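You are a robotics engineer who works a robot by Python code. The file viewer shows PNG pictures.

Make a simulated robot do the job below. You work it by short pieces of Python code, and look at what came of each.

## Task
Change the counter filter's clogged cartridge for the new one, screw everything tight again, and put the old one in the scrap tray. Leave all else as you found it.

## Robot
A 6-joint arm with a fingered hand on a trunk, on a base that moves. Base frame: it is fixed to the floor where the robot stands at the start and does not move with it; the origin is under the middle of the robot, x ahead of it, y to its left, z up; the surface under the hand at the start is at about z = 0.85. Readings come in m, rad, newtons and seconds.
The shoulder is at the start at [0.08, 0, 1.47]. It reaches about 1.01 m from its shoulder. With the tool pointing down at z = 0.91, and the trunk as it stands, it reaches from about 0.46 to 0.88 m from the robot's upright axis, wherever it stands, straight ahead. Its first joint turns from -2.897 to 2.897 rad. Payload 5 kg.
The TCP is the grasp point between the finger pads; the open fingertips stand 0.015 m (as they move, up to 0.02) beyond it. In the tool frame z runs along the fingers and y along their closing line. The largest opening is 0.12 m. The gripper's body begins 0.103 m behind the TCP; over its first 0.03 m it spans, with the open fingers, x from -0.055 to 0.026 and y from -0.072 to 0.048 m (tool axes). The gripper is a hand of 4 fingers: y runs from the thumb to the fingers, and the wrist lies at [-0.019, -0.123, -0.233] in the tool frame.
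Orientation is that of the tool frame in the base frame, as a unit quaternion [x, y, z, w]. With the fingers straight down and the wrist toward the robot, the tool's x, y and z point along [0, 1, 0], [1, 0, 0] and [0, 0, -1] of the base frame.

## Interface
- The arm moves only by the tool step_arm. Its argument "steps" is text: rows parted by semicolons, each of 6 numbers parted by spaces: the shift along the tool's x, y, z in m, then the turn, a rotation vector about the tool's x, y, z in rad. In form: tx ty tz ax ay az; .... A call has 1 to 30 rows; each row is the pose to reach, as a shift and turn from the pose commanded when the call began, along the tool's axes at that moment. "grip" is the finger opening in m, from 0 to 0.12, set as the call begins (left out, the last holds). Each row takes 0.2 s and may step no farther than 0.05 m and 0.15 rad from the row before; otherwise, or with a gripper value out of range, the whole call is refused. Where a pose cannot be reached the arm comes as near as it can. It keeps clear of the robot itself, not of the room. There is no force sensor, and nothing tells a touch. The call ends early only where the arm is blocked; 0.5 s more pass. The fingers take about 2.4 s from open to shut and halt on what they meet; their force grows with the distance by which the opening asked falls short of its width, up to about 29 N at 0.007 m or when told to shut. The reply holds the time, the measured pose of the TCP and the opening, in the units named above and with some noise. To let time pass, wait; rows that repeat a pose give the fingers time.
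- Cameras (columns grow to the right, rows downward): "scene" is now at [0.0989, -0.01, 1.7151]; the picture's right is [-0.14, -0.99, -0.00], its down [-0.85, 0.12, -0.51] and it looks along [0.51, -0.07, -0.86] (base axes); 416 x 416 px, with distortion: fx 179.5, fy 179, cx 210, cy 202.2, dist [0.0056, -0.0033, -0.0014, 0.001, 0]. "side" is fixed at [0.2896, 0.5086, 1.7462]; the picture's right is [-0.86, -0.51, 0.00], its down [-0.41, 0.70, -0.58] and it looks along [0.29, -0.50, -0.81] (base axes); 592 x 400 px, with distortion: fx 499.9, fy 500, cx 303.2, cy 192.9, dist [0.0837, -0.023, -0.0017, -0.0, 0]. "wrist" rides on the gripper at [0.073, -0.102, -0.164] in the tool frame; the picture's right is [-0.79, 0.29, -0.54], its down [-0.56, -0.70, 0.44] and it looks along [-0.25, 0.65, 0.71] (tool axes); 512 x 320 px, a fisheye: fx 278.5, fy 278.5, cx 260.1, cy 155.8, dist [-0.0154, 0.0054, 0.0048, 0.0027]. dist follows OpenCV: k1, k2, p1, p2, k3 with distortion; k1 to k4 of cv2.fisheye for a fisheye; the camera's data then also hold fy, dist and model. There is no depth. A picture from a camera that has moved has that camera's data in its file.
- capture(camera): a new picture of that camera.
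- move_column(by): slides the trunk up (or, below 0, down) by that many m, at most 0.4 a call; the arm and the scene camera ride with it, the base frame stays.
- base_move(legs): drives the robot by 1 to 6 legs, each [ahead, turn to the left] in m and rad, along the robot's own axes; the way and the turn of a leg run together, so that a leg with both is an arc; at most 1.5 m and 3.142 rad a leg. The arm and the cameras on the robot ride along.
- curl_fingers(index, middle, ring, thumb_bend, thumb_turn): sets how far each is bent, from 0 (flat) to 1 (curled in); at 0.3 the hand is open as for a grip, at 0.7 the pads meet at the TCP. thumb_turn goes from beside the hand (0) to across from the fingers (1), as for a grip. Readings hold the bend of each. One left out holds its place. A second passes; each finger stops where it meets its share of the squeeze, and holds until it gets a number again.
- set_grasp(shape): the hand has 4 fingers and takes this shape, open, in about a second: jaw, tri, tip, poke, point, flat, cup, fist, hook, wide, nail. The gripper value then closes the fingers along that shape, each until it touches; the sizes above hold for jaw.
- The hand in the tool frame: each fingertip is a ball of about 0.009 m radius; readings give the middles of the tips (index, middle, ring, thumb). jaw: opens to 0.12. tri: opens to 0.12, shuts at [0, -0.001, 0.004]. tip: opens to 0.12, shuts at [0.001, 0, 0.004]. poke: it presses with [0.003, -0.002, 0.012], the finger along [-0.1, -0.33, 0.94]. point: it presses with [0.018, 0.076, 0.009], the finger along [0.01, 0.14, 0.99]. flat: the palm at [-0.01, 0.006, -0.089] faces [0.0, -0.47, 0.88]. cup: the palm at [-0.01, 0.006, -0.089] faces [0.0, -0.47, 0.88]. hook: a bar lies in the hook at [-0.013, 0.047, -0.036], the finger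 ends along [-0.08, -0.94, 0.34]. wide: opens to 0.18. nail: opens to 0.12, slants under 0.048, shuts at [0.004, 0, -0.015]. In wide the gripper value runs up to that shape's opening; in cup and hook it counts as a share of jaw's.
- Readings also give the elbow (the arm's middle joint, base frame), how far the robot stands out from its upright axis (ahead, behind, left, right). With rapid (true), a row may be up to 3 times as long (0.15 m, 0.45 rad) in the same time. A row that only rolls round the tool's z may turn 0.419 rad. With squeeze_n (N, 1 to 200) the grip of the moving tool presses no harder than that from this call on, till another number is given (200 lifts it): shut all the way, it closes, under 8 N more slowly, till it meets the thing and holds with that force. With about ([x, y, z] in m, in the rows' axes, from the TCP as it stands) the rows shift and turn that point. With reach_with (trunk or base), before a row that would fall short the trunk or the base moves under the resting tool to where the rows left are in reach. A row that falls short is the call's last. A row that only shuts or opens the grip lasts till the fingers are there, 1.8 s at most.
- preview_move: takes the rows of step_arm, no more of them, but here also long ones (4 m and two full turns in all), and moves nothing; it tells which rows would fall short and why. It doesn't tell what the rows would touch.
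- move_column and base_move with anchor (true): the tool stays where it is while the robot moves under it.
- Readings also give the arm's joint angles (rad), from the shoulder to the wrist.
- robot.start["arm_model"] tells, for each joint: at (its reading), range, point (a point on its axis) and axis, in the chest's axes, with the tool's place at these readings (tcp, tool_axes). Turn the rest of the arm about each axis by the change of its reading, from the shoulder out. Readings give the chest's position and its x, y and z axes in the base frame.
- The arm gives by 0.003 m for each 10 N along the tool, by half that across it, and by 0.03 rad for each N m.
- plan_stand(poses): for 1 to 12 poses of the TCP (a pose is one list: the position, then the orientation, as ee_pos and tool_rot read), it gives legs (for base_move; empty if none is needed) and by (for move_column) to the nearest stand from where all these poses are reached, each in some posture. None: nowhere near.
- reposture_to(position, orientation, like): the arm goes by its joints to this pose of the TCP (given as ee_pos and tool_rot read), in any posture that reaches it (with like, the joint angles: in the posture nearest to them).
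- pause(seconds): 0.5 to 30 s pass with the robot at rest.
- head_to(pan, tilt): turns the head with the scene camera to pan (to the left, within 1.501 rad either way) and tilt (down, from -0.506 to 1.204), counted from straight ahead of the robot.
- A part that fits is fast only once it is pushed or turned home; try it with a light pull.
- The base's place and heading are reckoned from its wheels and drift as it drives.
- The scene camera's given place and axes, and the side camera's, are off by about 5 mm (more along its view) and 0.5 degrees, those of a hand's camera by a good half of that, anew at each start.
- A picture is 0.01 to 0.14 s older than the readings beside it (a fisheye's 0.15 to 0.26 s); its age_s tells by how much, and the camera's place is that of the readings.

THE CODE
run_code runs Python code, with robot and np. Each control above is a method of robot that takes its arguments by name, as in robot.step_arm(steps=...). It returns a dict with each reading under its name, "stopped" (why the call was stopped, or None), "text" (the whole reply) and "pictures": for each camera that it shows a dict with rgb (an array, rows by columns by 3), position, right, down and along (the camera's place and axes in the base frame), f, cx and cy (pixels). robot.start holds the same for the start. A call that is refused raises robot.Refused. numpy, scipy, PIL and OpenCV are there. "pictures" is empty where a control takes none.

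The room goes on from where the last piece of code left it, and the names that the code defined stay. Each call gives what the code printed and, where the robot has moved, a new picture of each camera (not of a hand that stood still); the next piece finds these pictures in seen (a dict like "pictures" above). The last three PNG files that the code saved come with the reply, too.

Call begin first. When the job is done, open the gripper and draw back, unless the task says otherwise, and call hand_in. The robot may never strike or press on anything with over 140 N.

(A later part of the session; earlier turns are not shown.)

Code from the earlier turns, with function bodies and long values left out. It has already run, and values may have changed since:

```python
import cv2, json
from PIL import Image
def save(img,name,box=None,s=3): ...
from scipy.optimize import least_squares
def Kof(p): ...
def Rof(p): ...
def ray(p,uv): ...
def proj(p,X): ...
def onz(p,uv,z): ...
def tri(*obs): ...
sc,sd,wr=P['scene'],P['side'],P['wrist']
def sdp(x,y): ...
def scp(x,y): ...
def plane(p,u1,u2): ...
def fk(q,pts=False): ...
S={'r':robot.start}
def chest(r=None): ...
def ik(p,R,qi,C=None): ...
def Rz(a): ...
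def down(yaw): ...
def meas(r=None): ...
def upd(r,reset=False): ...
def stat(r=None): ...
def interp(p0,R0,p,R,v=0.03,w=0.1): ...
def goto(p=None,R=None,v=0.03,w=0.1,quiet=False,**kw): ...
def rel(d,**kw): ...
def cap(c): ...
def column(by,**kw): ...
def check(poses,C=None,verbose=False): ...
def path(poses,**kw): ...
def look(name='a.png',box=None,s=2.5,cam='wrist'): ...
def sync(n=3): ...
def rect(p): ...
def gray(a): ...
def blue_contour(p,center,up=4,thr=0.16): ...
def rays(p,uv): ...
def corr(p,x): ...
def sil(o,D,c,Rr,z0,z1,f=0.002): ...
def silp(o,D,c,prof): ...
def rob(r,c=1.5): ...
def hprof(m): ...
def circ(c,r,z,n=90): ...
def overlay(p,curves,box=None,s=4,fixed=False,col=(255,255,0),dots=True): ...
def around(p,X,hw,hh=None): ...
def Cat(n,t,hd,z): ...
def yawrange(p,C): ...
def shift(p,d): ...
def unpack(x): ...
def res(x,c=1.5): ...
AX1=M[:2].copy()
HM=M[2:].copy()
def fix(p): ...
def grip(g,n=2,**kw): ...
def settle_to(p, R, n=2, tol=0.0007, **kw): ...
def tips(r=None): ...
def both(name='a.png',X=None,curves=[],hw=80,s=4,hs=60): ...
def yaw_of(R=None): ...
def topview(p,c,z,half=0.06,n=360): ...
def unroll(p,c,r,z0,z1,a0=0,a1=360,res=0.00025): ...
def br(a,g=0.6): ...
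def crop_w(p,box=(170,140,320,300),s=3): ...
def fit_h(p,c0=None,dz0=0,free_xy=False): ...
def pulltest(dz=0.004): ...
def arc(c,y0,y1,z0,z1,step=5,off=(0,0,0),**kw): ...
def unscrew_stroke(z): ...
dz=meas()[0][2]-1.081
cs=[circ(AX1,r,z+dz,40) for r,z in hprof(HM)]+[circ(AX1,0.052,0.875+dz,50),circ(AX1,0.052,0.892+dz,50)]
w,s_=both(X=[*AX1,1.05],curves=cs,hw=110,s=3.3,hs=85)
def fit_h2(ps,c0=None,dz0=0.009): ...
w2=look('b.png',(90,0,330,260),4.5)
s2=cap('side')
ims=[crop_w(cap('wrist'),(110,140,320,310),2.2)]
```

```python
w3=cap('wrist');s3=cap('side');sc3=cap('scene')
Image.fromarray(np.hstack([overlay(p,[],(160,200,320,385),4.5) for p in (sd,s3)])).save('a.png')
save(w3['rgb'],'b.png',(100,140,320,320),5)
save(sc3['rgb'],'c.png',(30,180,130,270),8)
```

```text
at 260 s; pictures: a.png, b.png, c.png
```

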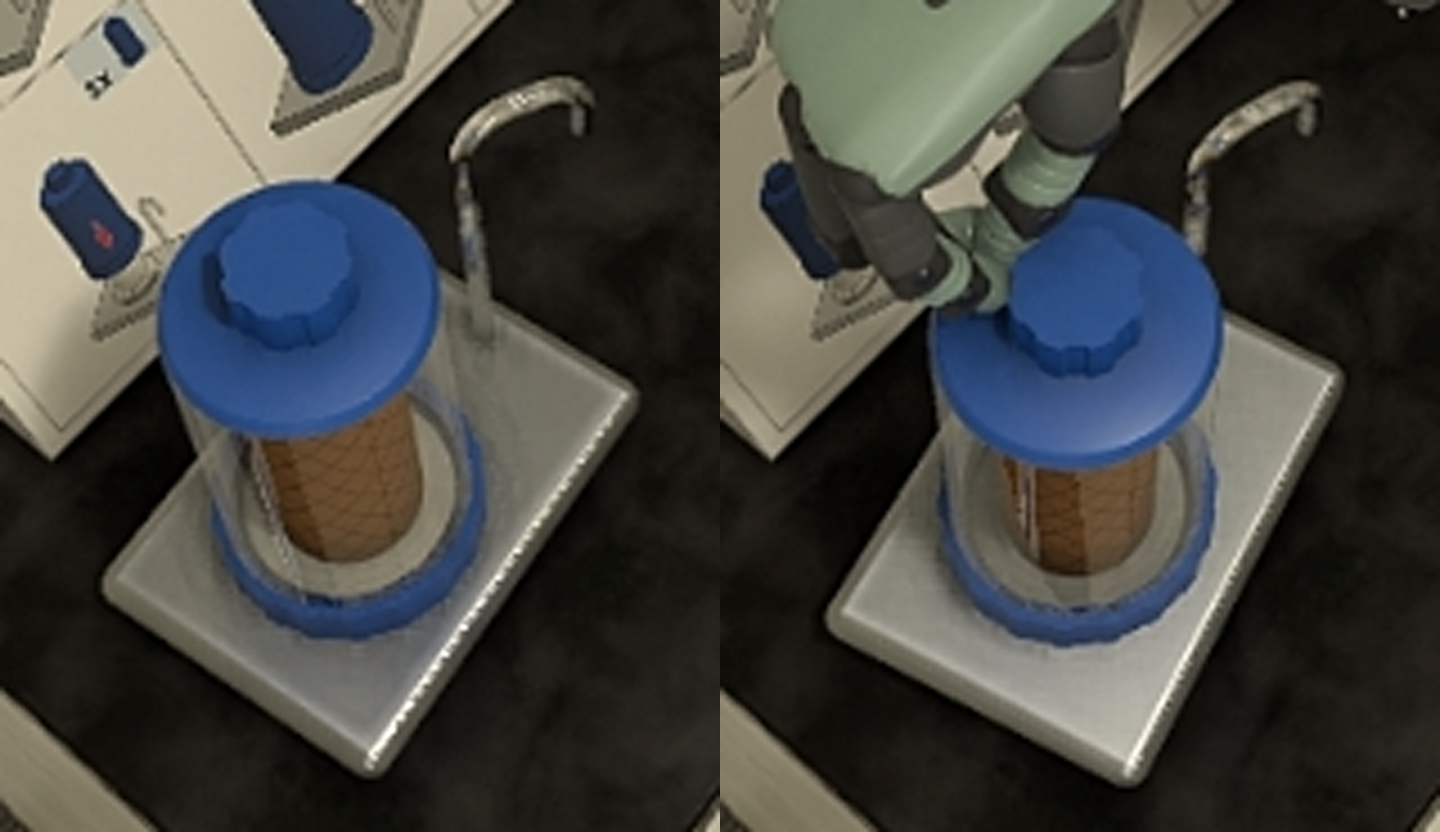

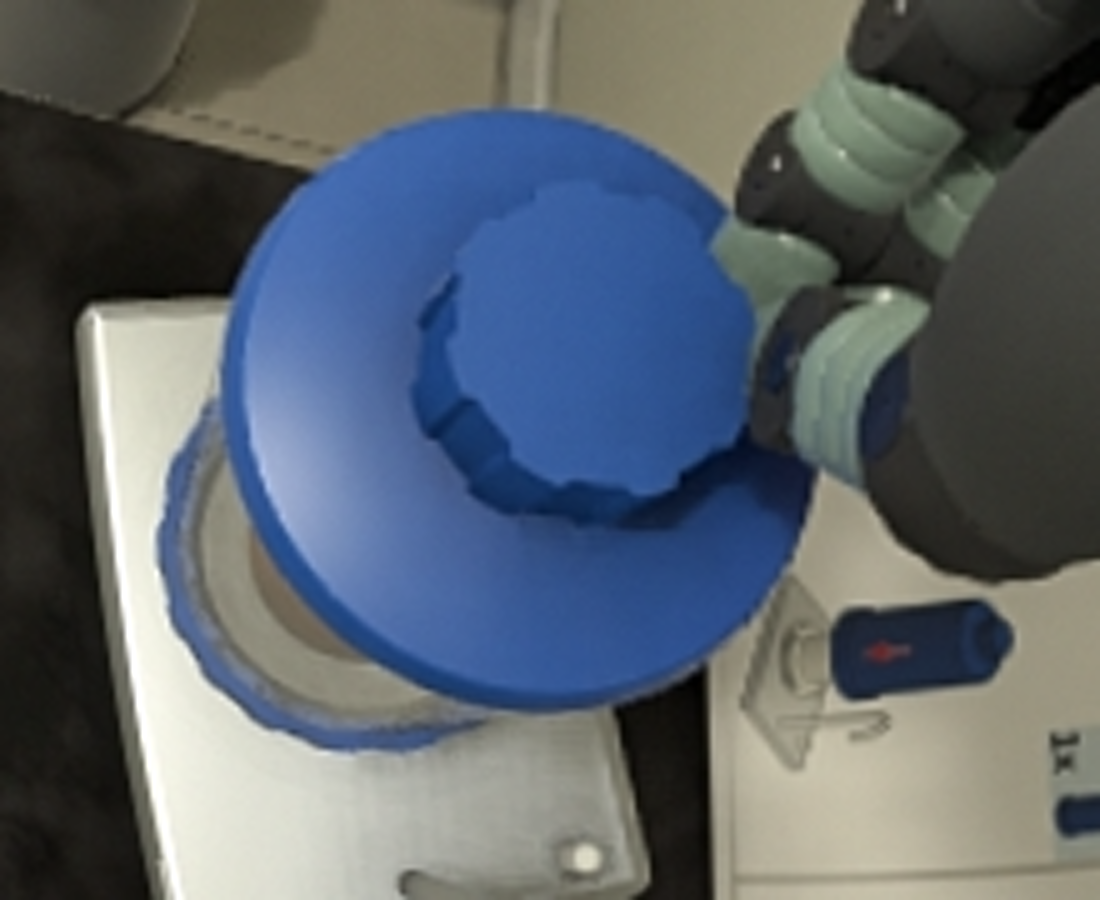

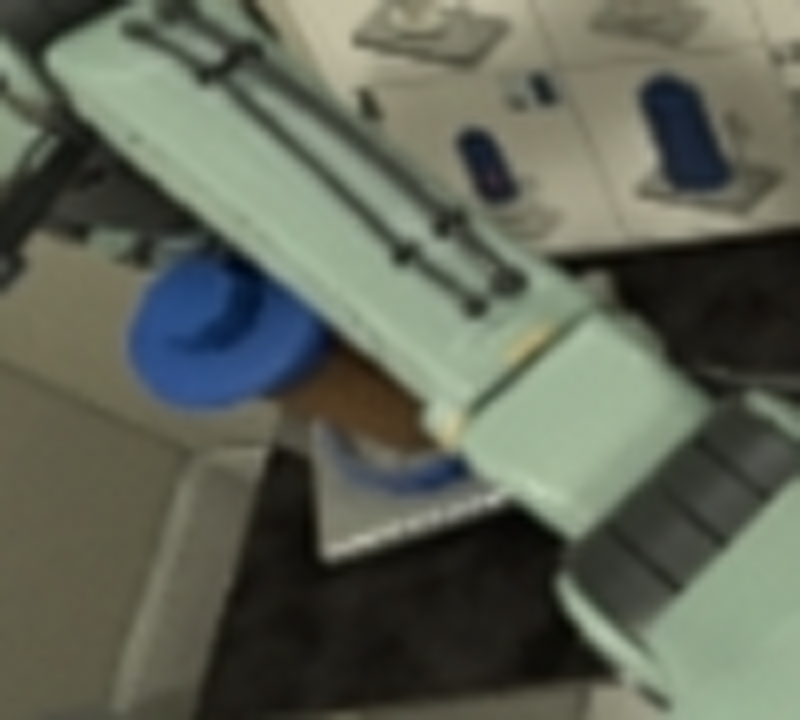

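```python
K,e=tri((fix(s3),(239.0,263.6)),(fix(w3),(220.2,207.2)));print('knob top',K,e)
for n,u0,u1 in [('FL',(372,772),(1133-720,782)),('FR',(637,397),(1342-720,374)),('BL',(103,586),(826-720,622))]:
    print(n,onz(fix(sd),(160+u0[0]/4.5,200+u0[1]/4.5),0.866),onz(fix(s3),(160+u1[0]/4.5,200+u1[1]/4.5),0.866))
print(tips(),S['p'],meas()[0])
```

```text
knob top [0.5495 0.2711 1.0997] [0.0002, 0.0002]
FL [0.5172 0.3483 0.866 ] [0.5017 0.3435 0.866 ]
FR [0.5091 0.1653 0.866 ] [0.52   0.1595 0.866 ]
BL [0.6512 0.3432 0.866 ] [0.6409 0.354  0.866 ]
[[0.5779 0.2811 1.0904]
 [0.5941 0.268  1.0905]
 [0.607  0.246  1.1713]
 [0.5821 0.2689 1.0939]] [0.5806 0.2691 1.096 ] [0.5822 0.2677 1.0941]
at 260 s; pictures: none, as the robot has not moved
```

```python
ims=[]
for k in range(3):
    rel([0.014,0.0012,-0.0007],v=0.0014)
    upd(robot.pause(seconds=0.5));ims.append(overlay(cap('side'),[],(160,200,320,385),3))
Image.fromarray(np.hstack(ims)).save('a.png')
```

```text
t 261.9 pos [0.5965 0.2707 1.0938] err mm [ 1.9  0.4 -1.5] rot err deg [ 0.13 -0.39 -0.02] open 0.0 q [-0.79  0.74  1.19  0.23 -1.32 -0.36] stopped None
t 265.0 pos [0.6095 0.2706 1.0919] err mm [ 0.9 -0.9 -2.7] rot err deg [ 0.02 -0.36 -0.02] open 0.0 q [-0.78  0.77  1.12  0.24 -1.29 -0.38] stopped None
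t 268.1 pos [0.6225 0.2729 1.0932] err mm [-0.1  0.2 -0.7] rot err deg [ 0.05 -0.25 -0.27] open 0.0 q [-0.77  0.81  1.05  0.24 -1.26 -0.4 ] stopped None
at 269 s; pictures: scene, wrist, side, a.png
```

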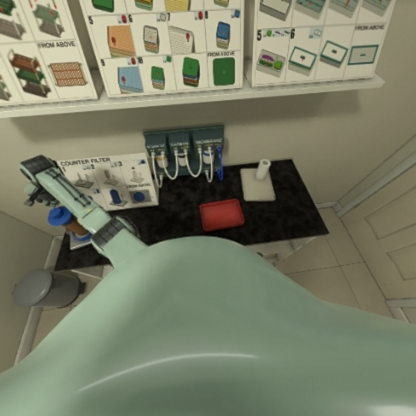

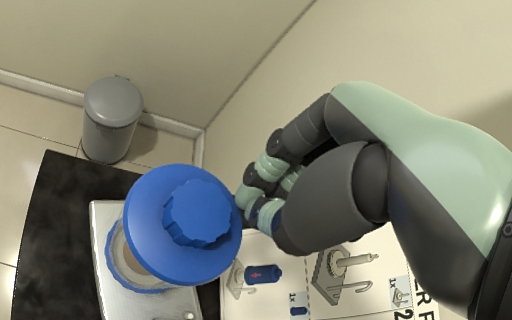

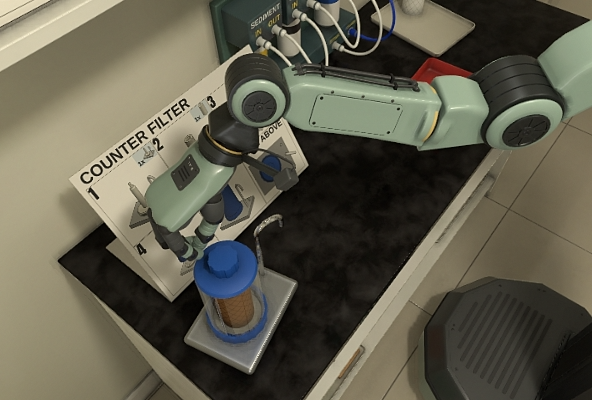

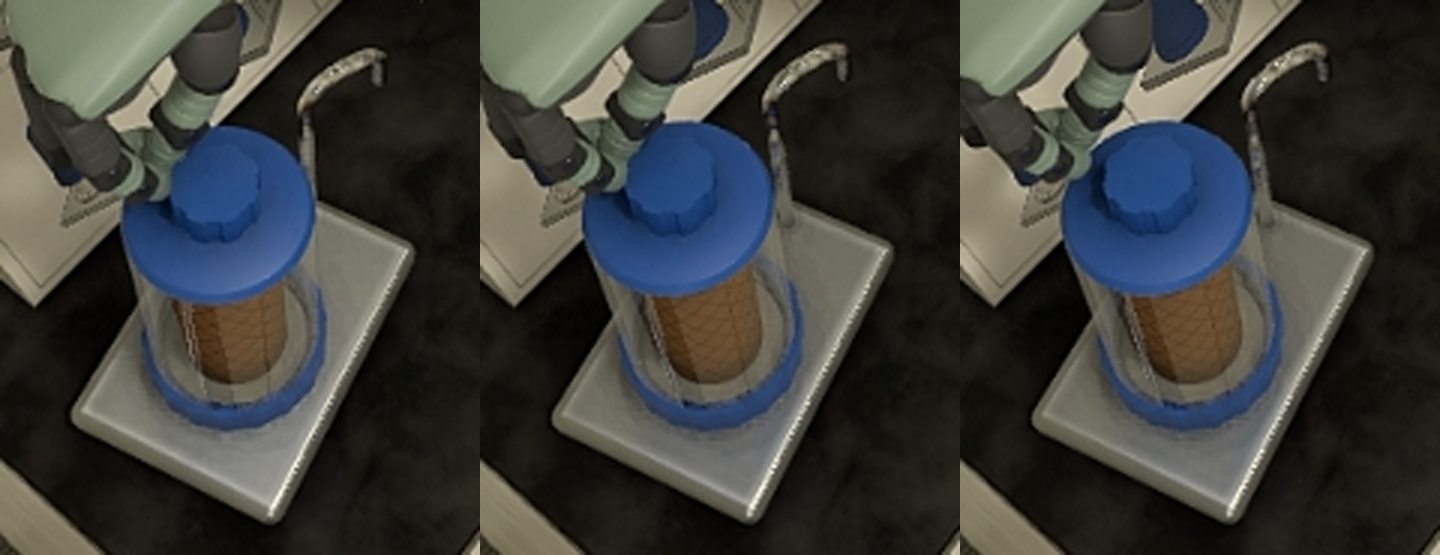

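```python
rel([0.0,0,0.045],v=0.015)
grip(0.12,1)
def survey(c,specs,name='a.png',zc=1.0):
    out=[]
    for yaw,off,z in specs:
        R=down(yaw);p=np.array([*c,0])+R@np.array([*off,0]);p[2]=z
        goto(p,R,quiet=True);upd(robot.pause(seconds=0.7));w=cap('wrist');w['ee']=meas();out.append(w)
    return out
c=np.array([0.576,0.273])
V=survey(c,[(90,(-0.06,-0.03),1.14),(45,(-0.07,-0.09),1.135),(15,(-0.05,-0.03),1.14),(-25,(-0.04,-0.01),1.14)])
x=fit_h2(V,c);print(x);AX2=c+x[1:]/1000;dz=x[0]/1000
for v in V: print(fit_h2([v],AX2))
goto([0.56,0.12,1.14],down(35),quiet=True);s4=cap('side');print(fit_h(s4,AX2,0.009))
cs=[circ(AX2,r,z+dz,40) for r,z in hprof(HM)]+[circ(AX2,0.052,0.875+dz,50),circ(AX2,0.052,0.892+dz,50)]
ims=[overlay(p,cs,around(p,[*AX2,1.0],85),3) for p in [s4]+V];ims.append(ims[0]*0)
Image.fromarray(np.vstack([np.hstack(ims[:3]),np.hstack(ims[3:])])).save('a.png')
```

```text
t 269.5 pos [0.6213 0.2726 1.1388] err mm [-1.3 -0.1 -0.1] rot err deg [ 0.13 -0.39 -0.27] open 0.0 q [-0.77  0.84  1.13  0.24 -1.36 -0.37] stopped None
[ 8.9726  1.0742 -0.5852]
[ 9.2827 -0.6574  0.0567]
[ 7.4858  1.2014 -0.2342]
[10.3494 -0.6197  0.4748]
[9.1968 0.1768 0.2138]
[7.5726 0.     0.    ]
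at 287 s; pictures: scene, wrist, side, a.png
```

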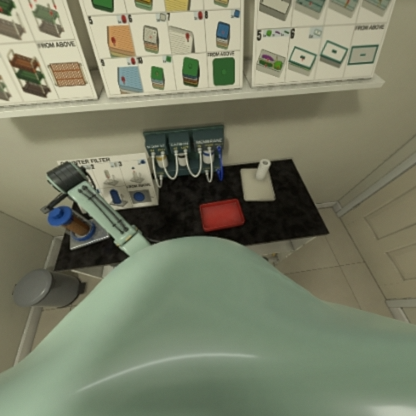

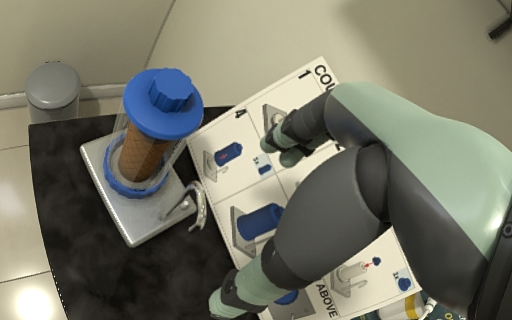

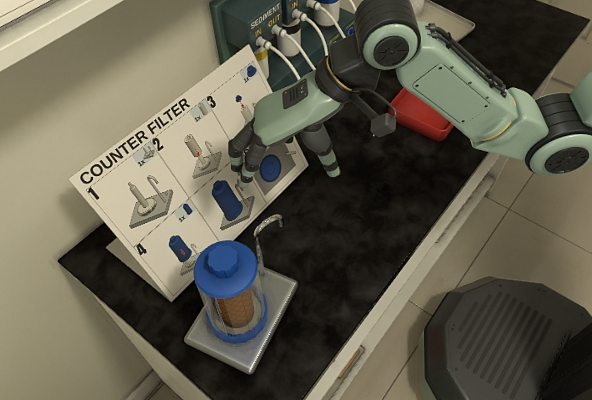

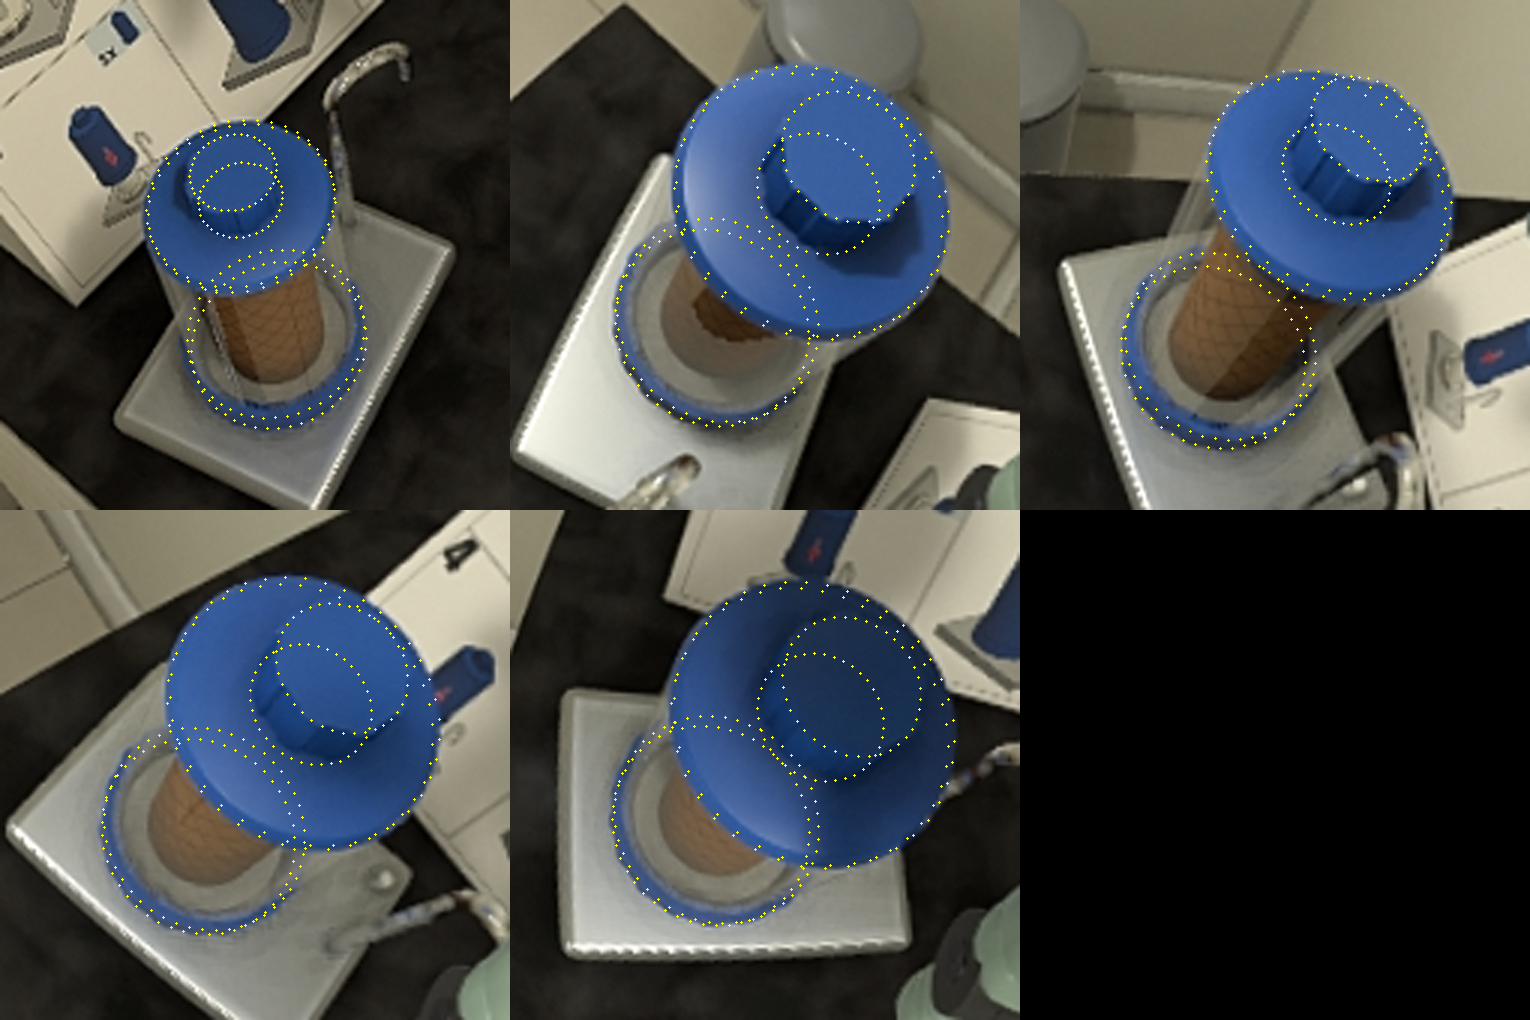

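```python
goto([*AX2,1.135],down(35),quiet=True)
settle_to(np.array([*AX2,1.10]),down(35))
goto([*AX2,1.056],v=0.008)
cs=[circ(AX2,r,z+0.009,40) for r,z in hprof(HM)[:2]]
both('a.png',curves=cs+[tips()],hw=100,s=3.5)
grip(0.084,1,squeeze_n=12);upd(robot.pause(seconds=0.5));stat();print(S['r']['fingertips'])
w,s_=both('b.png',curves=cs+[tips()],hw=100,s=3.5)
```

```text
t 292.5 pos [0.5766 0.2719 1.1002] err mm [-0.5 -0.5  0.2] rot err deg [-0.15  0.21  0.33] open 0.1154 q [-0.89  0.68  1.32 -0.1  -1.37  0.15] stopped None
t 294.1 pos [0.5754 0.2711 1.0544] err mm [-1.7 -1.3 -1.6] rot err deg [-0.15  0.21  0.33] open 0.1154 q [-0.9   0.65  1.25 -0.1  -1.27  0.16] stopped None
t 296.6 pos [0.577  0.2724 1.0556] err mm [-0.1 -0.  -0.4] rot err deg [-0.15  0.21  0.33] open 0.0898 q [-0.89  0.65  1.25 -0.1  -1.26  0.16] stopped None
[[0.0106, 0.0553, 0.0048], [-0.0107, 0.0554, 0.0049], [-0.0335, -0.0072, -0.0753], [0.0005, -0.0531, 0.0039]]
at 297 s; pictures: scene, wrist, side, a.png, b.png
```

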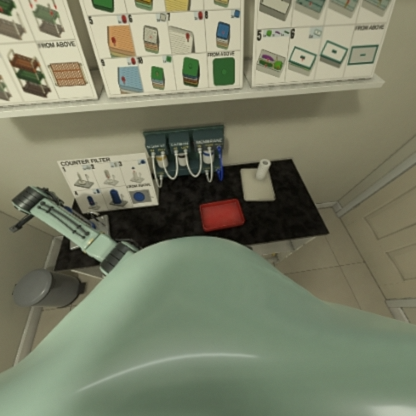

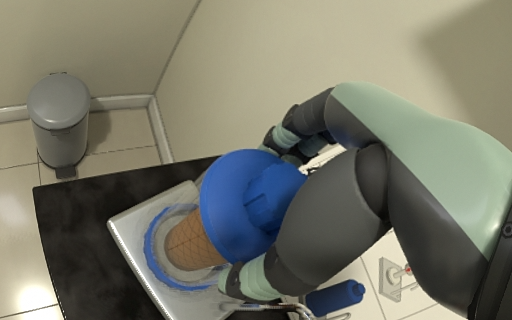

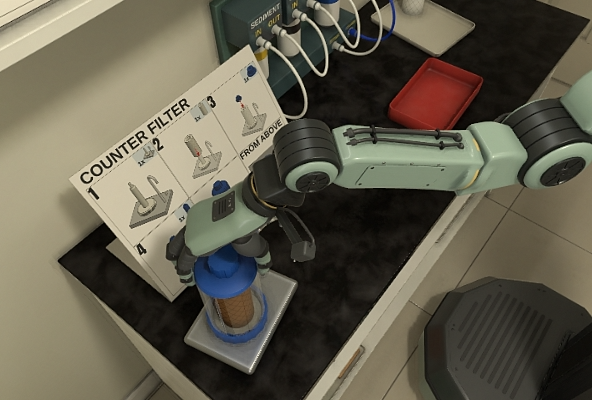

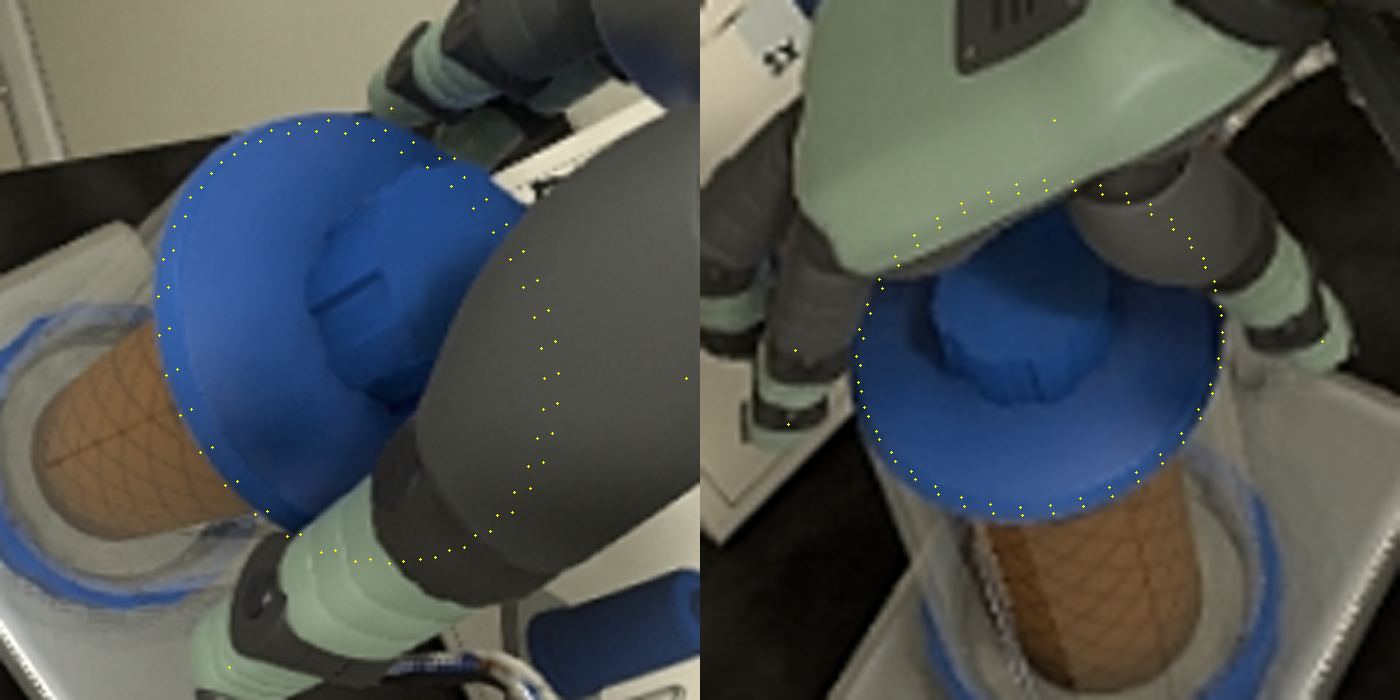

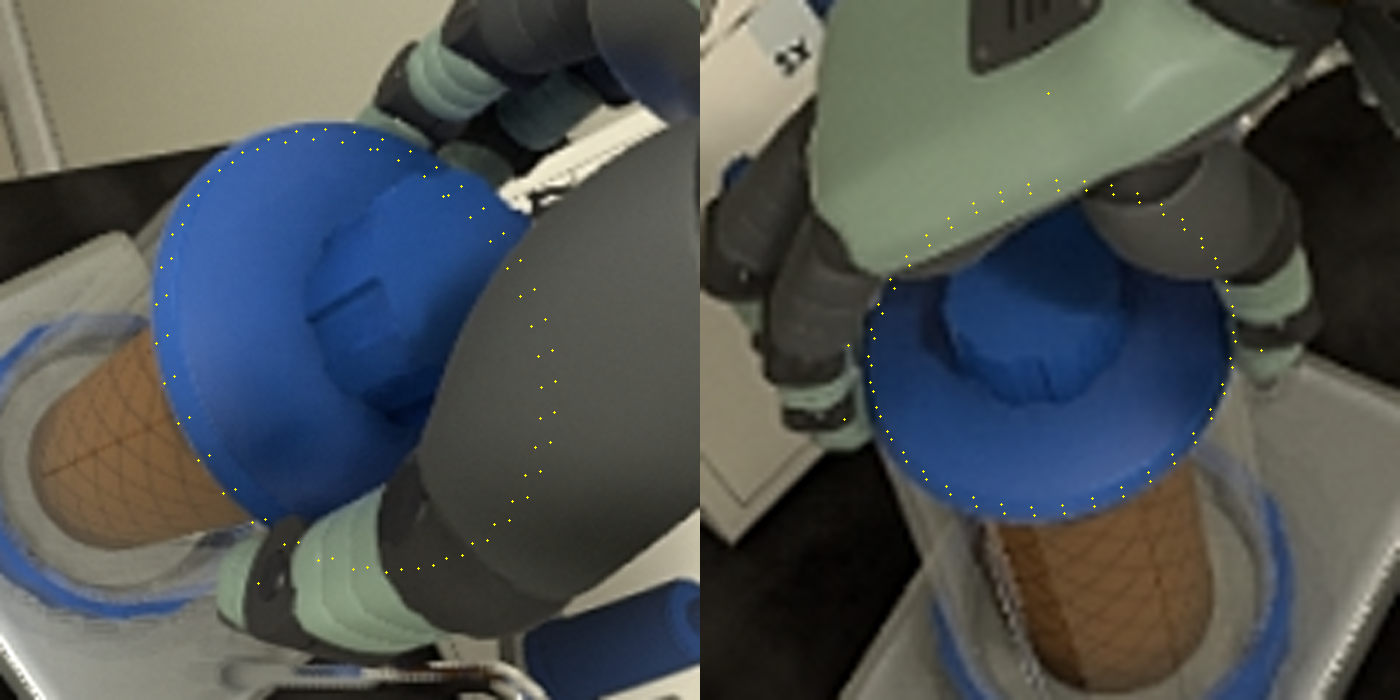

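```python
grip(0.084,2,squeeze_n=22);upd(robot.pause(seconds=0.5));stat();print(S['r']['fingertips'])
def careful_lift(n,step=0.002,lim=0.003,box=(160,200,320,385)):
    o0=S['r']['opening'];e0=meas()[0][2]-S['p'][2];ims=[]
    for k in range(n):
        rel([0,0,step],v=step);e=meas()[0][2]-S['p'][2]-e0
        ims.append((cap('wrist'),cap('side')))
        if e<-lim or abs(S['r']['opening']-o0)>0.004: print('STOP',e);break
    return ims
I=careful_lift(4)
Image.fromarray(np.vstack([np.hstack([crop_w(a,(100,140,320,320),1.7) for a,b in I]),np.hstack([crop_w(b,(140,200,360,380),1.7) for a,b in I])])).save('a.png')
```

```text
t 298.2 pos [0.5771 0.2723 1.0557] err mm [ 0.  -0.1 -0.3] rot err deg [-0.15  0.21  0.33] open 0.0881 q [-0.89  0.65  1.25 -0.1  -1.26  0.16] stopped None
[[0.0118, 0.0552, 0.0044], [-0.0107, 0.0554, 0.0049], [-0.0328, -0.0052, -0.0776], [0.0005, -0.0531, 0.0039]]
t 299.1 pos [0.5772 0.2726 1.0557] err mm [ 0.1  0.2 -2.3] rot err deg [-0.35  0.31  0.49] open 0.0876 q [-0.89  0.65  1.25 -0.1  -1.27  0.16] stopped None
t 299.7 pos [0.5772 0.2726 1.0562] err mm [ 0.1  0.2 -3.8] rot err deg [-0.3   0.41  0.23] open 0.0892 q [-0.89  0.65  1.25 -0.1  -1.27  0.16] stopped None
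STOP -0.0035000000000000586
at 300 s; pictures: scene, wrist, side, a.png
```

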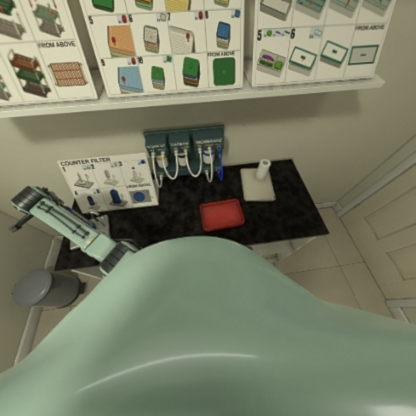

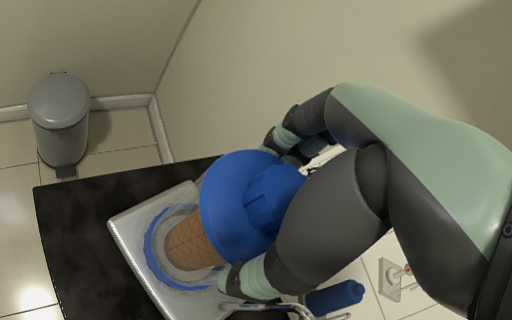

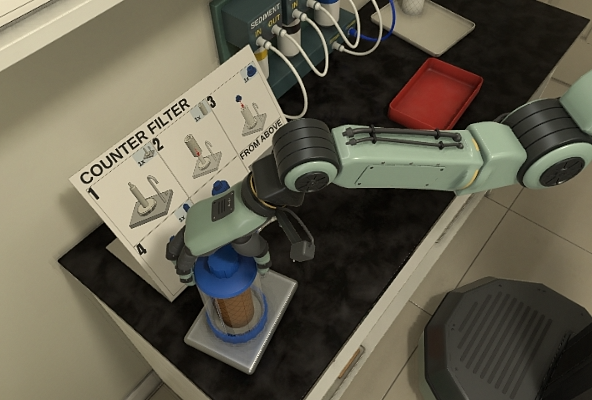

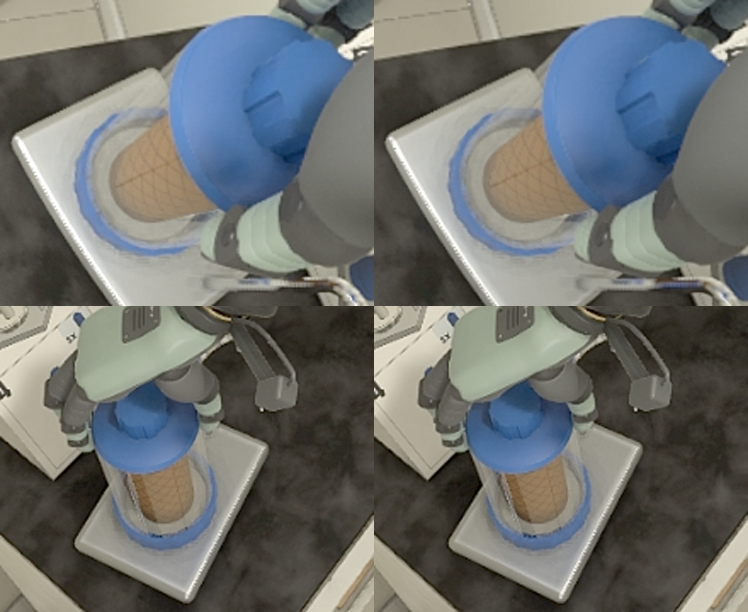

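```python
rel([0,0,-0.0015],v=0.002)
REFS=cap('side')
def plate_motion(s,ref=None):
    # rigid 2D motion of the plate's free edges in the side picture
    ref=REFS if ref is None else ref
    n=300;half=0.12
    A=cv2.cvtColor(topview(ref,AX2,0.868,half,n),cv2.COLOR_RGB2GRAY).astype(np.float32);B=cv2.cvtColor(topview(s,AX2,0.868,half,n),cv2.COLOR_RGB2GRAY).astype(np.float32)
    yy,xx=np.mgrid[:n,:n];X=half-yy*2*half/(n-1);Y=half-xx*2*half/(n-1)
    m=((np.hypot(X,Y)>0.06)&((X<-0.035)|(Y>0.06))&(X>-0.09)&(X<0.08)&(Y<0.1)).astype(np.uint8)
    W=np.eye(2,3,dtype=np.float32)
    try: cc,W=cv2.findTransformECC(A,B,W,cv2.MOTION_EUCLIDEAN,(3,100,1e-5),m,5)
    except Exception as e: return None
    c=np.array([(n-1)/2]*2);d=(W[:,:2]@c+W[:,2]-c)*2*half/(n-1)*1000
    return np.array([-d[1],-d[0],-np.degrees(np.arctan2(W[1,0],W[0,0]))]).round(1)
I=[]
for y in (38,41,44,48):
    goto(None,down(y),w=0.03);s_=cap('side');pm=plate_motion(s_);print('   plate',pm,S['r']['fingertips'][3]);I.append((cap('wrist'),s_))
    if pm is None or abs(pm[2])>1.5: break
Image.fromarray(np.vstack([np.hstack([crop_w(a,(100,140,320,320),1.7) for a,b in I]),np.hstack([crop_w(b,(140,200,360,380),1.7) for a,b in I])])).save('a.png')
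```

```text
t 300.0 pos [0.5772 0.2726 1.0562] err mm [ 0.1  0.2 -2.3] rot err deg [-0.25  0.26  0.49] open 0.0893 q [-0.89  0.65  1.25 -0.1  -1.27  0.16] stopped None
t 300.8 pos [0.5774 0.2723 1.0563] err mm [ 0.3 -0.1 -2.2] rot err deg [-0.21  0.36  0.05] open 0.0892 q [-0.88  0.65  1.25 -0.06 -1.26  0.1 ] stopped None
   plate [0. 0. 0.] [0.0004, -0.0531, 0.0041]
t 301.5 pos [0.5778 0.2724 1.0563] err mm [ 0.7 -0.  -2.2] rot err deg [-0.27  0.25 -0.13] open 0.0893 q [-0.87  0.65  1.25 -0.03 -1.26  0.04] stopped None
   plate [ 0.  0. -0.] [0.0003, -0.0534, 0.004]
t 302.2 pos [0.5775 0.2725 1.0563] err mm [ 0.4  0.1 -2.2] rot err deg [-0.32  0.13  0.2 ] open 0.0893 q [-0.86  0.65  1.24  0.02 -1.26 -0.03] stopped None
   plate [-0.  0. -0.] [0.0003, -0.0534, 0.004]
t 303.0 pos [0.5778 0.2725 1.0563] err mm [ 0.7  0.1 -2.2] rot err deg [-0.36  0.02 -0.05] open 0.0893 q [-0.85  0.66  1.23  0.06 -1.25 -0.11] stopped None
   plate [-0.  0.  0.] [0.0003, -0.0534, 0.004]
at 303 s; pictures: scene, wrist, side, a.png
```

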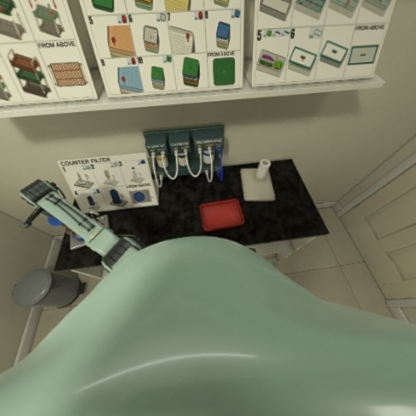

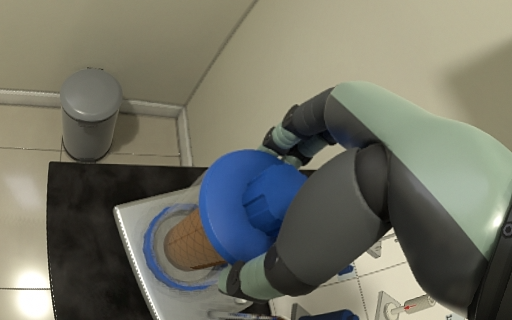

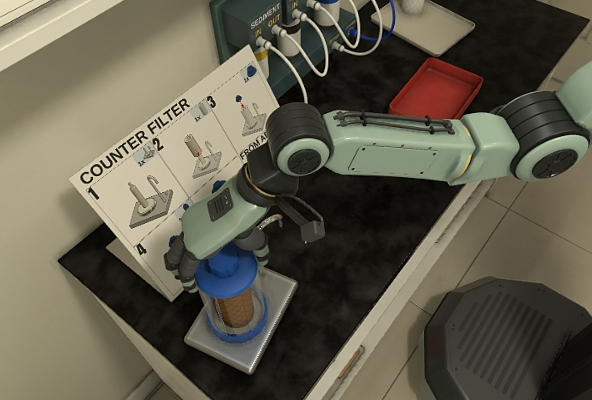

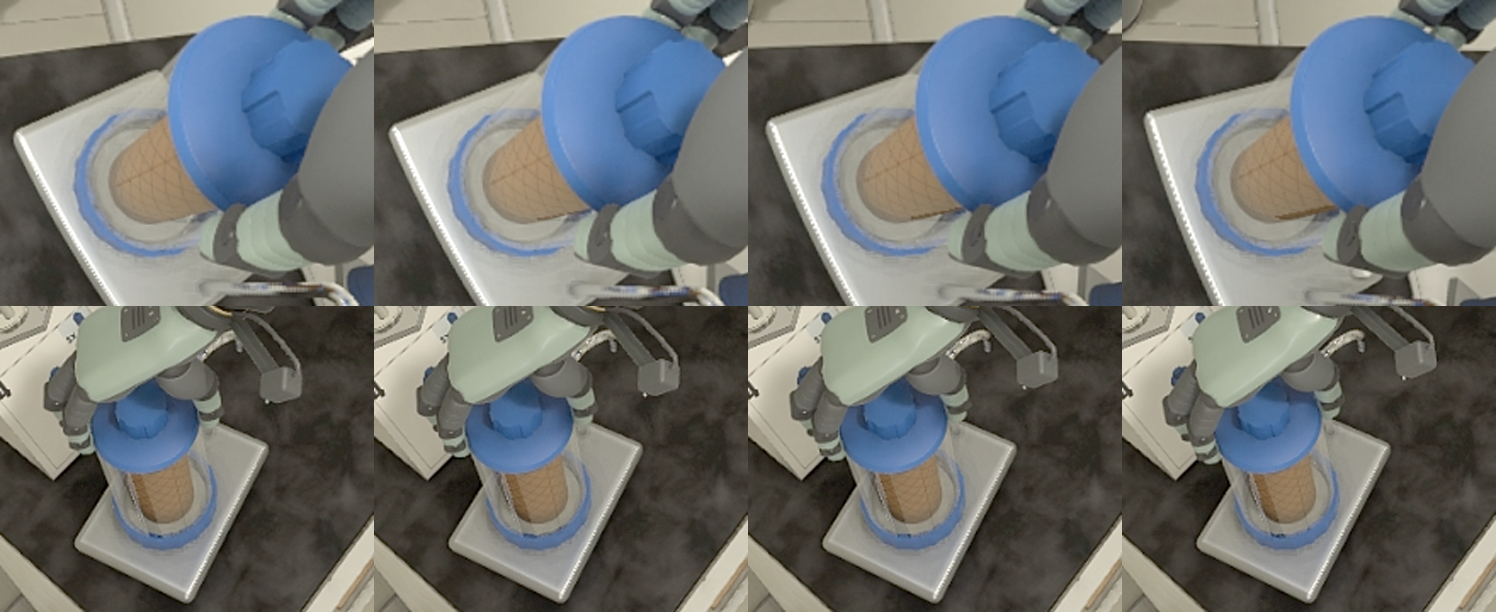

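```python
I=[]
for y in (54,60,66,72,78):
    goto(None,down(y),w=0.04);s_=cap('side');pm=plate_motion(s_);print('   plate',pm,S['r']['fingertips'][3]);I.append((cap('wrist'),s_))
    if pm is None or abs(pm[2])>1.5 or meas()[0][2]-S['p'][2]>-0.001: break
I=I[-4:]
Image.fromarray(np.vstack([np.hstack([crop_w(a,(100,140,320,320),1.7) for a,b in I]),np.hstack([crop_w(b,(140,200,360,380),1.7) for a,b in I])])).save('a.png')
```

```text
t 303.9 pos [0.5779 0.2713 1.0558] err mm [ 0.8 -1.1 -2.7] rot err deg [-0.11  0.4   0.36] open 0.0893 q [-0.83  0.67  1.21  0.15 -1.26 -0.24] stopped None
   plate [-0.  0.  0.] [-0.0009, -0.0533, 0.004]
t 304.7 pos [0.578  0.2713 1.0559] err mm [ 0.9 -1.1 -2.6] rot err deg [-0.33  0.09  0.09] open 0.0893 q [-0.81  0.69  1.18  0.22 -1.26 -0.36] stopped None
   plate [-0.  0. -0.] [-0.0009, -0.0533, 0.004]
t 305.8 pos [0.5783 0.2714 1.0558] err mm [ 1.2 -1.  -2.7] rot err deg [-0.31  0.18 -0.01] open 0.0873 q [-0.79  0.71  1.14  0.29 -1.28 -0.48] stopped None
   plate [-0.  0. -0.] [0.0001, -0.0529, 0.0035]
t 306.7 pos [0.5783 0.2712 1.0562] err mm [ 1.2 -1.2 -2.3] rot err deg [-0.19  0.26  0.17] open 0.0889 q [-0.78  0.74  1.09  0.36 -1.29 -0.61] stopped None
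   plate [-0.  0.  0.] [0.0001, -0.0529, 0.0035]
t 307.5 pos [0.5753 0.2719 1.0578] err mm [-1.8 -0.5 -0.7] rot err deg [-0.44  0.16  0.07] open 0.0896 q [-0.76  0.77  1.04  0.42 -1.31 -0.72] stopped None
   plate [-0.  0.  0.] [0.0001, -0.0529, 0.0035]
at 307 s; pictures: scene, wrist, side, a.png
```

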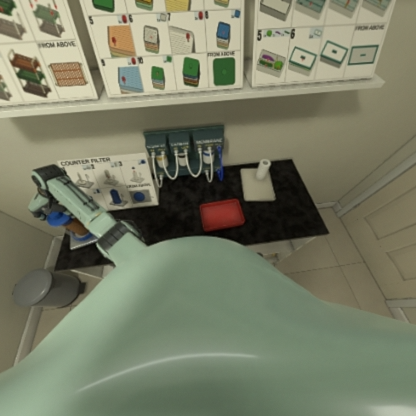

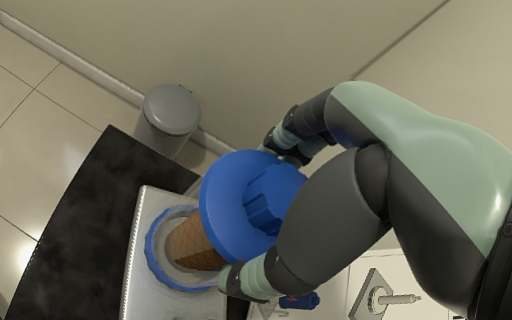

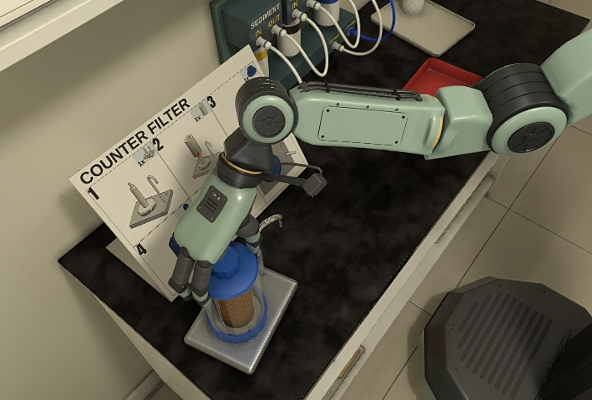

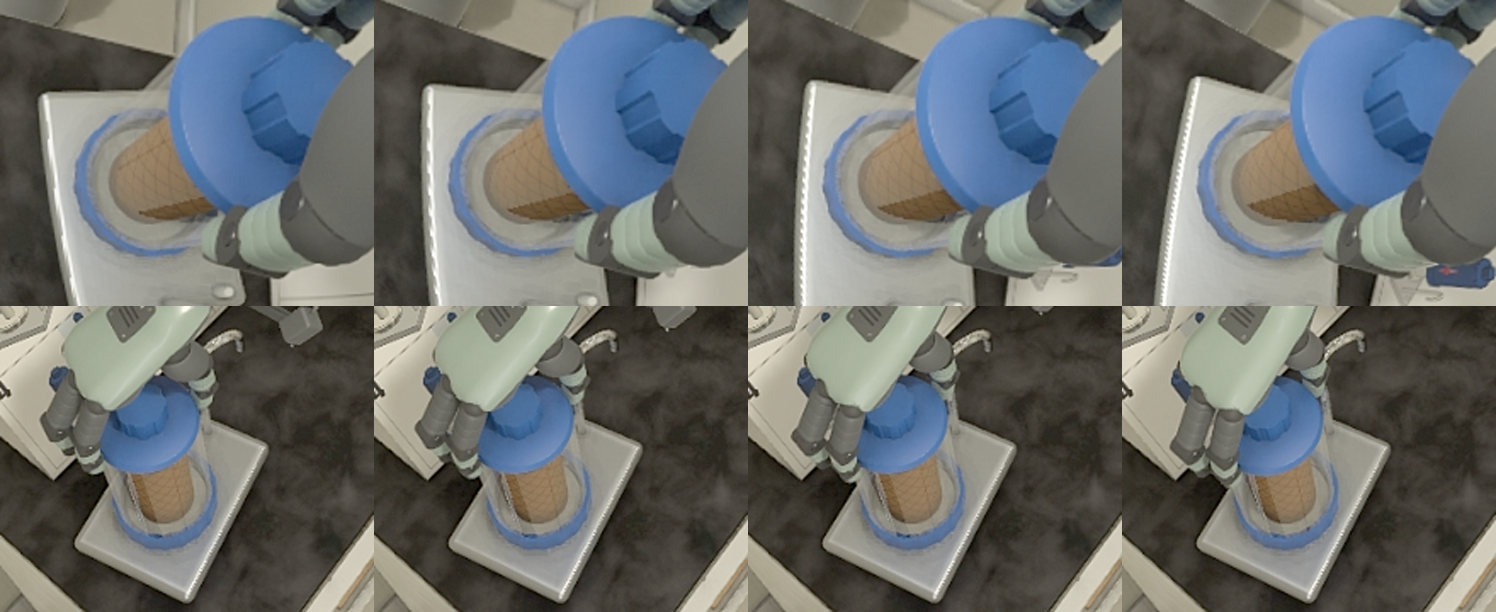

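```python
I=careful_lift(7,0.002,0.0025)
print(S['r']['fingertips'])
I=I[-4:]
Image.fromarray(np.vstack([np.hstack([crop_w(a,(100,140,320,320),1.7) for a,b in I]),np.hstack([crop_w(b,(140,200,360,380),1.7) for a,b in I])])).save('a.png')
```

```text
t 308.2 pos [0.5765 0.2735 1.0593] err mm [-0.6  1.1 -1.2] rot err deg [-0.33  0.15  0.07] open 0.0899 q [-0.76  0.77  1.04  0.42 -1.32 -0.72] stopped None
t 309.1 pos [0.5766 0.2726 1.0615] err mm [-0.5  0.2 -1. ] rot err deg [-0.33  0.15  0.07] open 0.0899 q [-0.76  0.77  1.05  0.42 -1.32 -0.72] stopped None
t 309.7 pos [0.5777 0.274  1.064 ] err mm [ 0.6  1.6 -0.5] rot err deg [-0.33  0.15  0.07] open 0.0899 q [-0.76  0.77  1.05  0.42 -1.33 -0.72] stopped None
t 310.4 pos [0.5764 0.2724 1.0651] err mm [-0.7 -0.  -1.4] rot err deg [-0.33  0.15  0.07] open 0.0899 q [-0.76  0.77  1.06  0.42 -1.33 -0.71] stopped None
t 310.9 pos [0.5764 0.2738 1.0673] err mm [-0.7  1.4 -1.2] rot err deg [-0.33  0.15  0.07] open 0.0899 q [-0.76  0.77  1.06  0.42 -1.34 -0.71] stopped None
t 311.6 pos [0.5768 0.2728 1.0689] err mm [-0.3  0.4 -1.6] rot err deg [-0.33  0.15  0.07] open 0.0899 q [-0.76  0.77  1.06  0.42 -1.34 -0.71] stopped None
t 312.3 pos [0.5764 0.2733 1.0714] err mm [-0.7  0.9 -1.1] rot err deg [-0.33  0.15  0.07] open 0.0899 q [-0.76  0.77  1.07  0.42 -1.35 -0.71] stopped None
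[[0.0109, 0.0552, 0.005], [-0.0104, 0.0555, 0.0048], [-0.0328, -0.0052, -0.0776], [0.0001, -0.0529, 0.0035]]
at 312 s; pictures: scene, wrist, side, a.png
```

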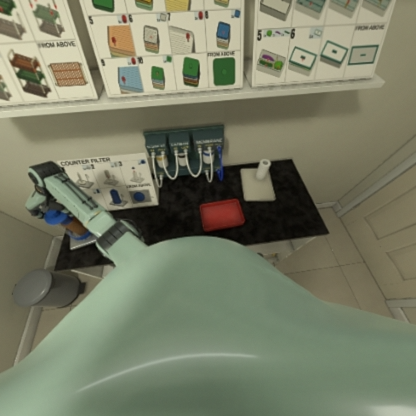

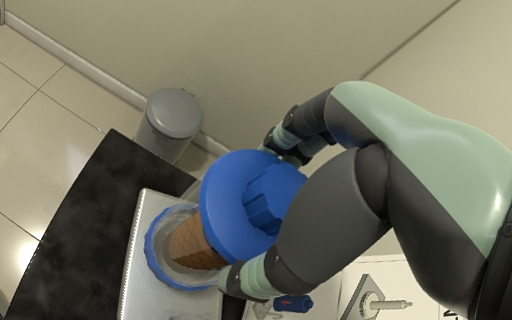

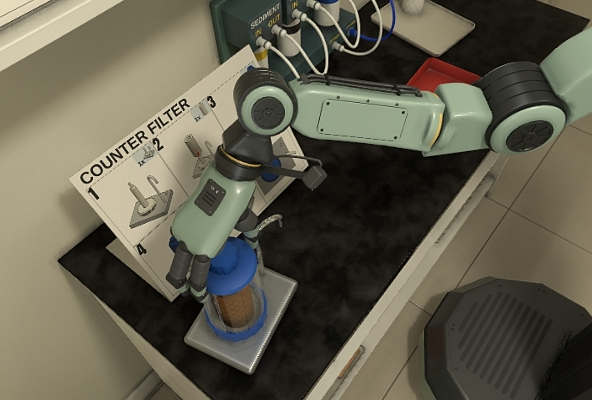

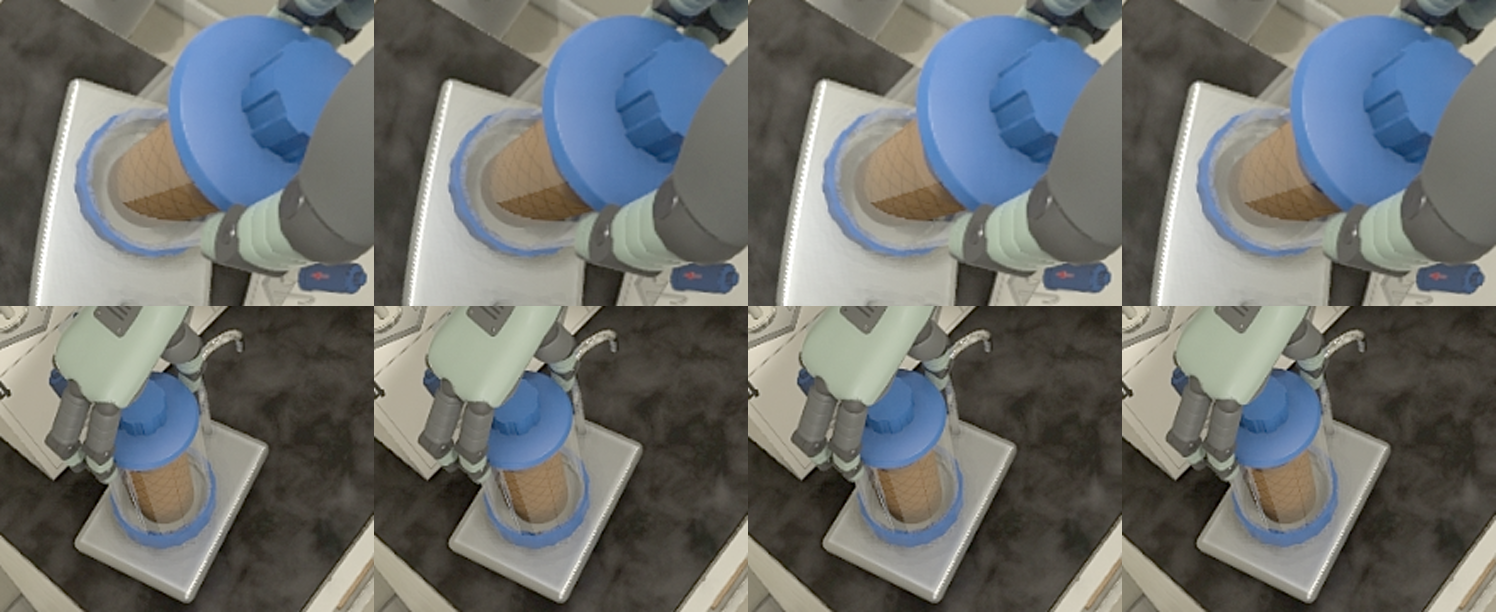

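```python
I=careful_lift(3,0.01,0.003)
arc(AX2,78,45,S['p'][2],S['p'][2]+0.02,step=4);stat()
if abs(S['r']['opening']-0.089)<0.004:
    for z in (1.16,1.20,1.25):
        goto([*AX2,z],v=0.008)
        if abs(S['r']['opening']-0.089)>0.004 or meas()[0][2]-z<-0.004: break
w,s_=both(X=[*AX2,1.08],hw=120,s=3,hs=100)
```

```text
t 313.2 pos [0.5766 0.272  1.0817] err mm [-0.5 -0.4 -0.8] rot err deg [-0.33  0.15  0.07] open 0.0899 q [-0.76  0.78  1.09  0.42 -1.37 -0.7 ] stopped None
t 314.0 pos [0.577  0.2726 1.0907] err mm [-0.1  0.2 -1.8] rot err deg [-0.33  0.15  0.07] open 0.0899 q [-0.76  0.78  1.1   0.41 -1.39 -0.69] stopped None
t 314.7 pos [0.5765 0.2723 1.1013] err mm [-0.6 -0.1 -1.2] rot err deg [-0.34  0.04  0.07] open 0.0899 q [-0.76  0.79  1.12  0.41 -1.41 -0.68] stopped None
t 316.9 pos [0.5767 0.2736 1.1227] err mm [-0.4  1.2  0.2] rot err deg [0.13 0.32 0.44] open 0.0899 q [-0.86  0.71  1.34  0.04 -1.41 -0.04] stopped None
t 318.4 pos [0.5778 0.2722 1.16  ] err mm [ 0.7 -0.2  0. ] rot err deg [0.03 0.36 0.44] open 0.0899 q [-0.86  0.75  1.38  0.04 -1.49 -0.04] stopped None
t 320.1 pos [0.5783 0.2723 1.1995] err mm [ 1.2 -0.1 -0.5] rot err deg [0.03 0.36 0.44] open 0.0899 q [-0.86  0.8   1.41  0.04 -1.57 -0.04] stopped None
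t 321.9 pos [0.5772 0.2731 1.2498] err mm [ 0.1  0.7 -0.2] rot err deg [0.03 0.36 0.44] open 0.0899 q [-0.86  0.87  1.44  0.04 -1.66 -0.04] stopped None
at 322 s; pictures: scene, wrist, side, a.png
```

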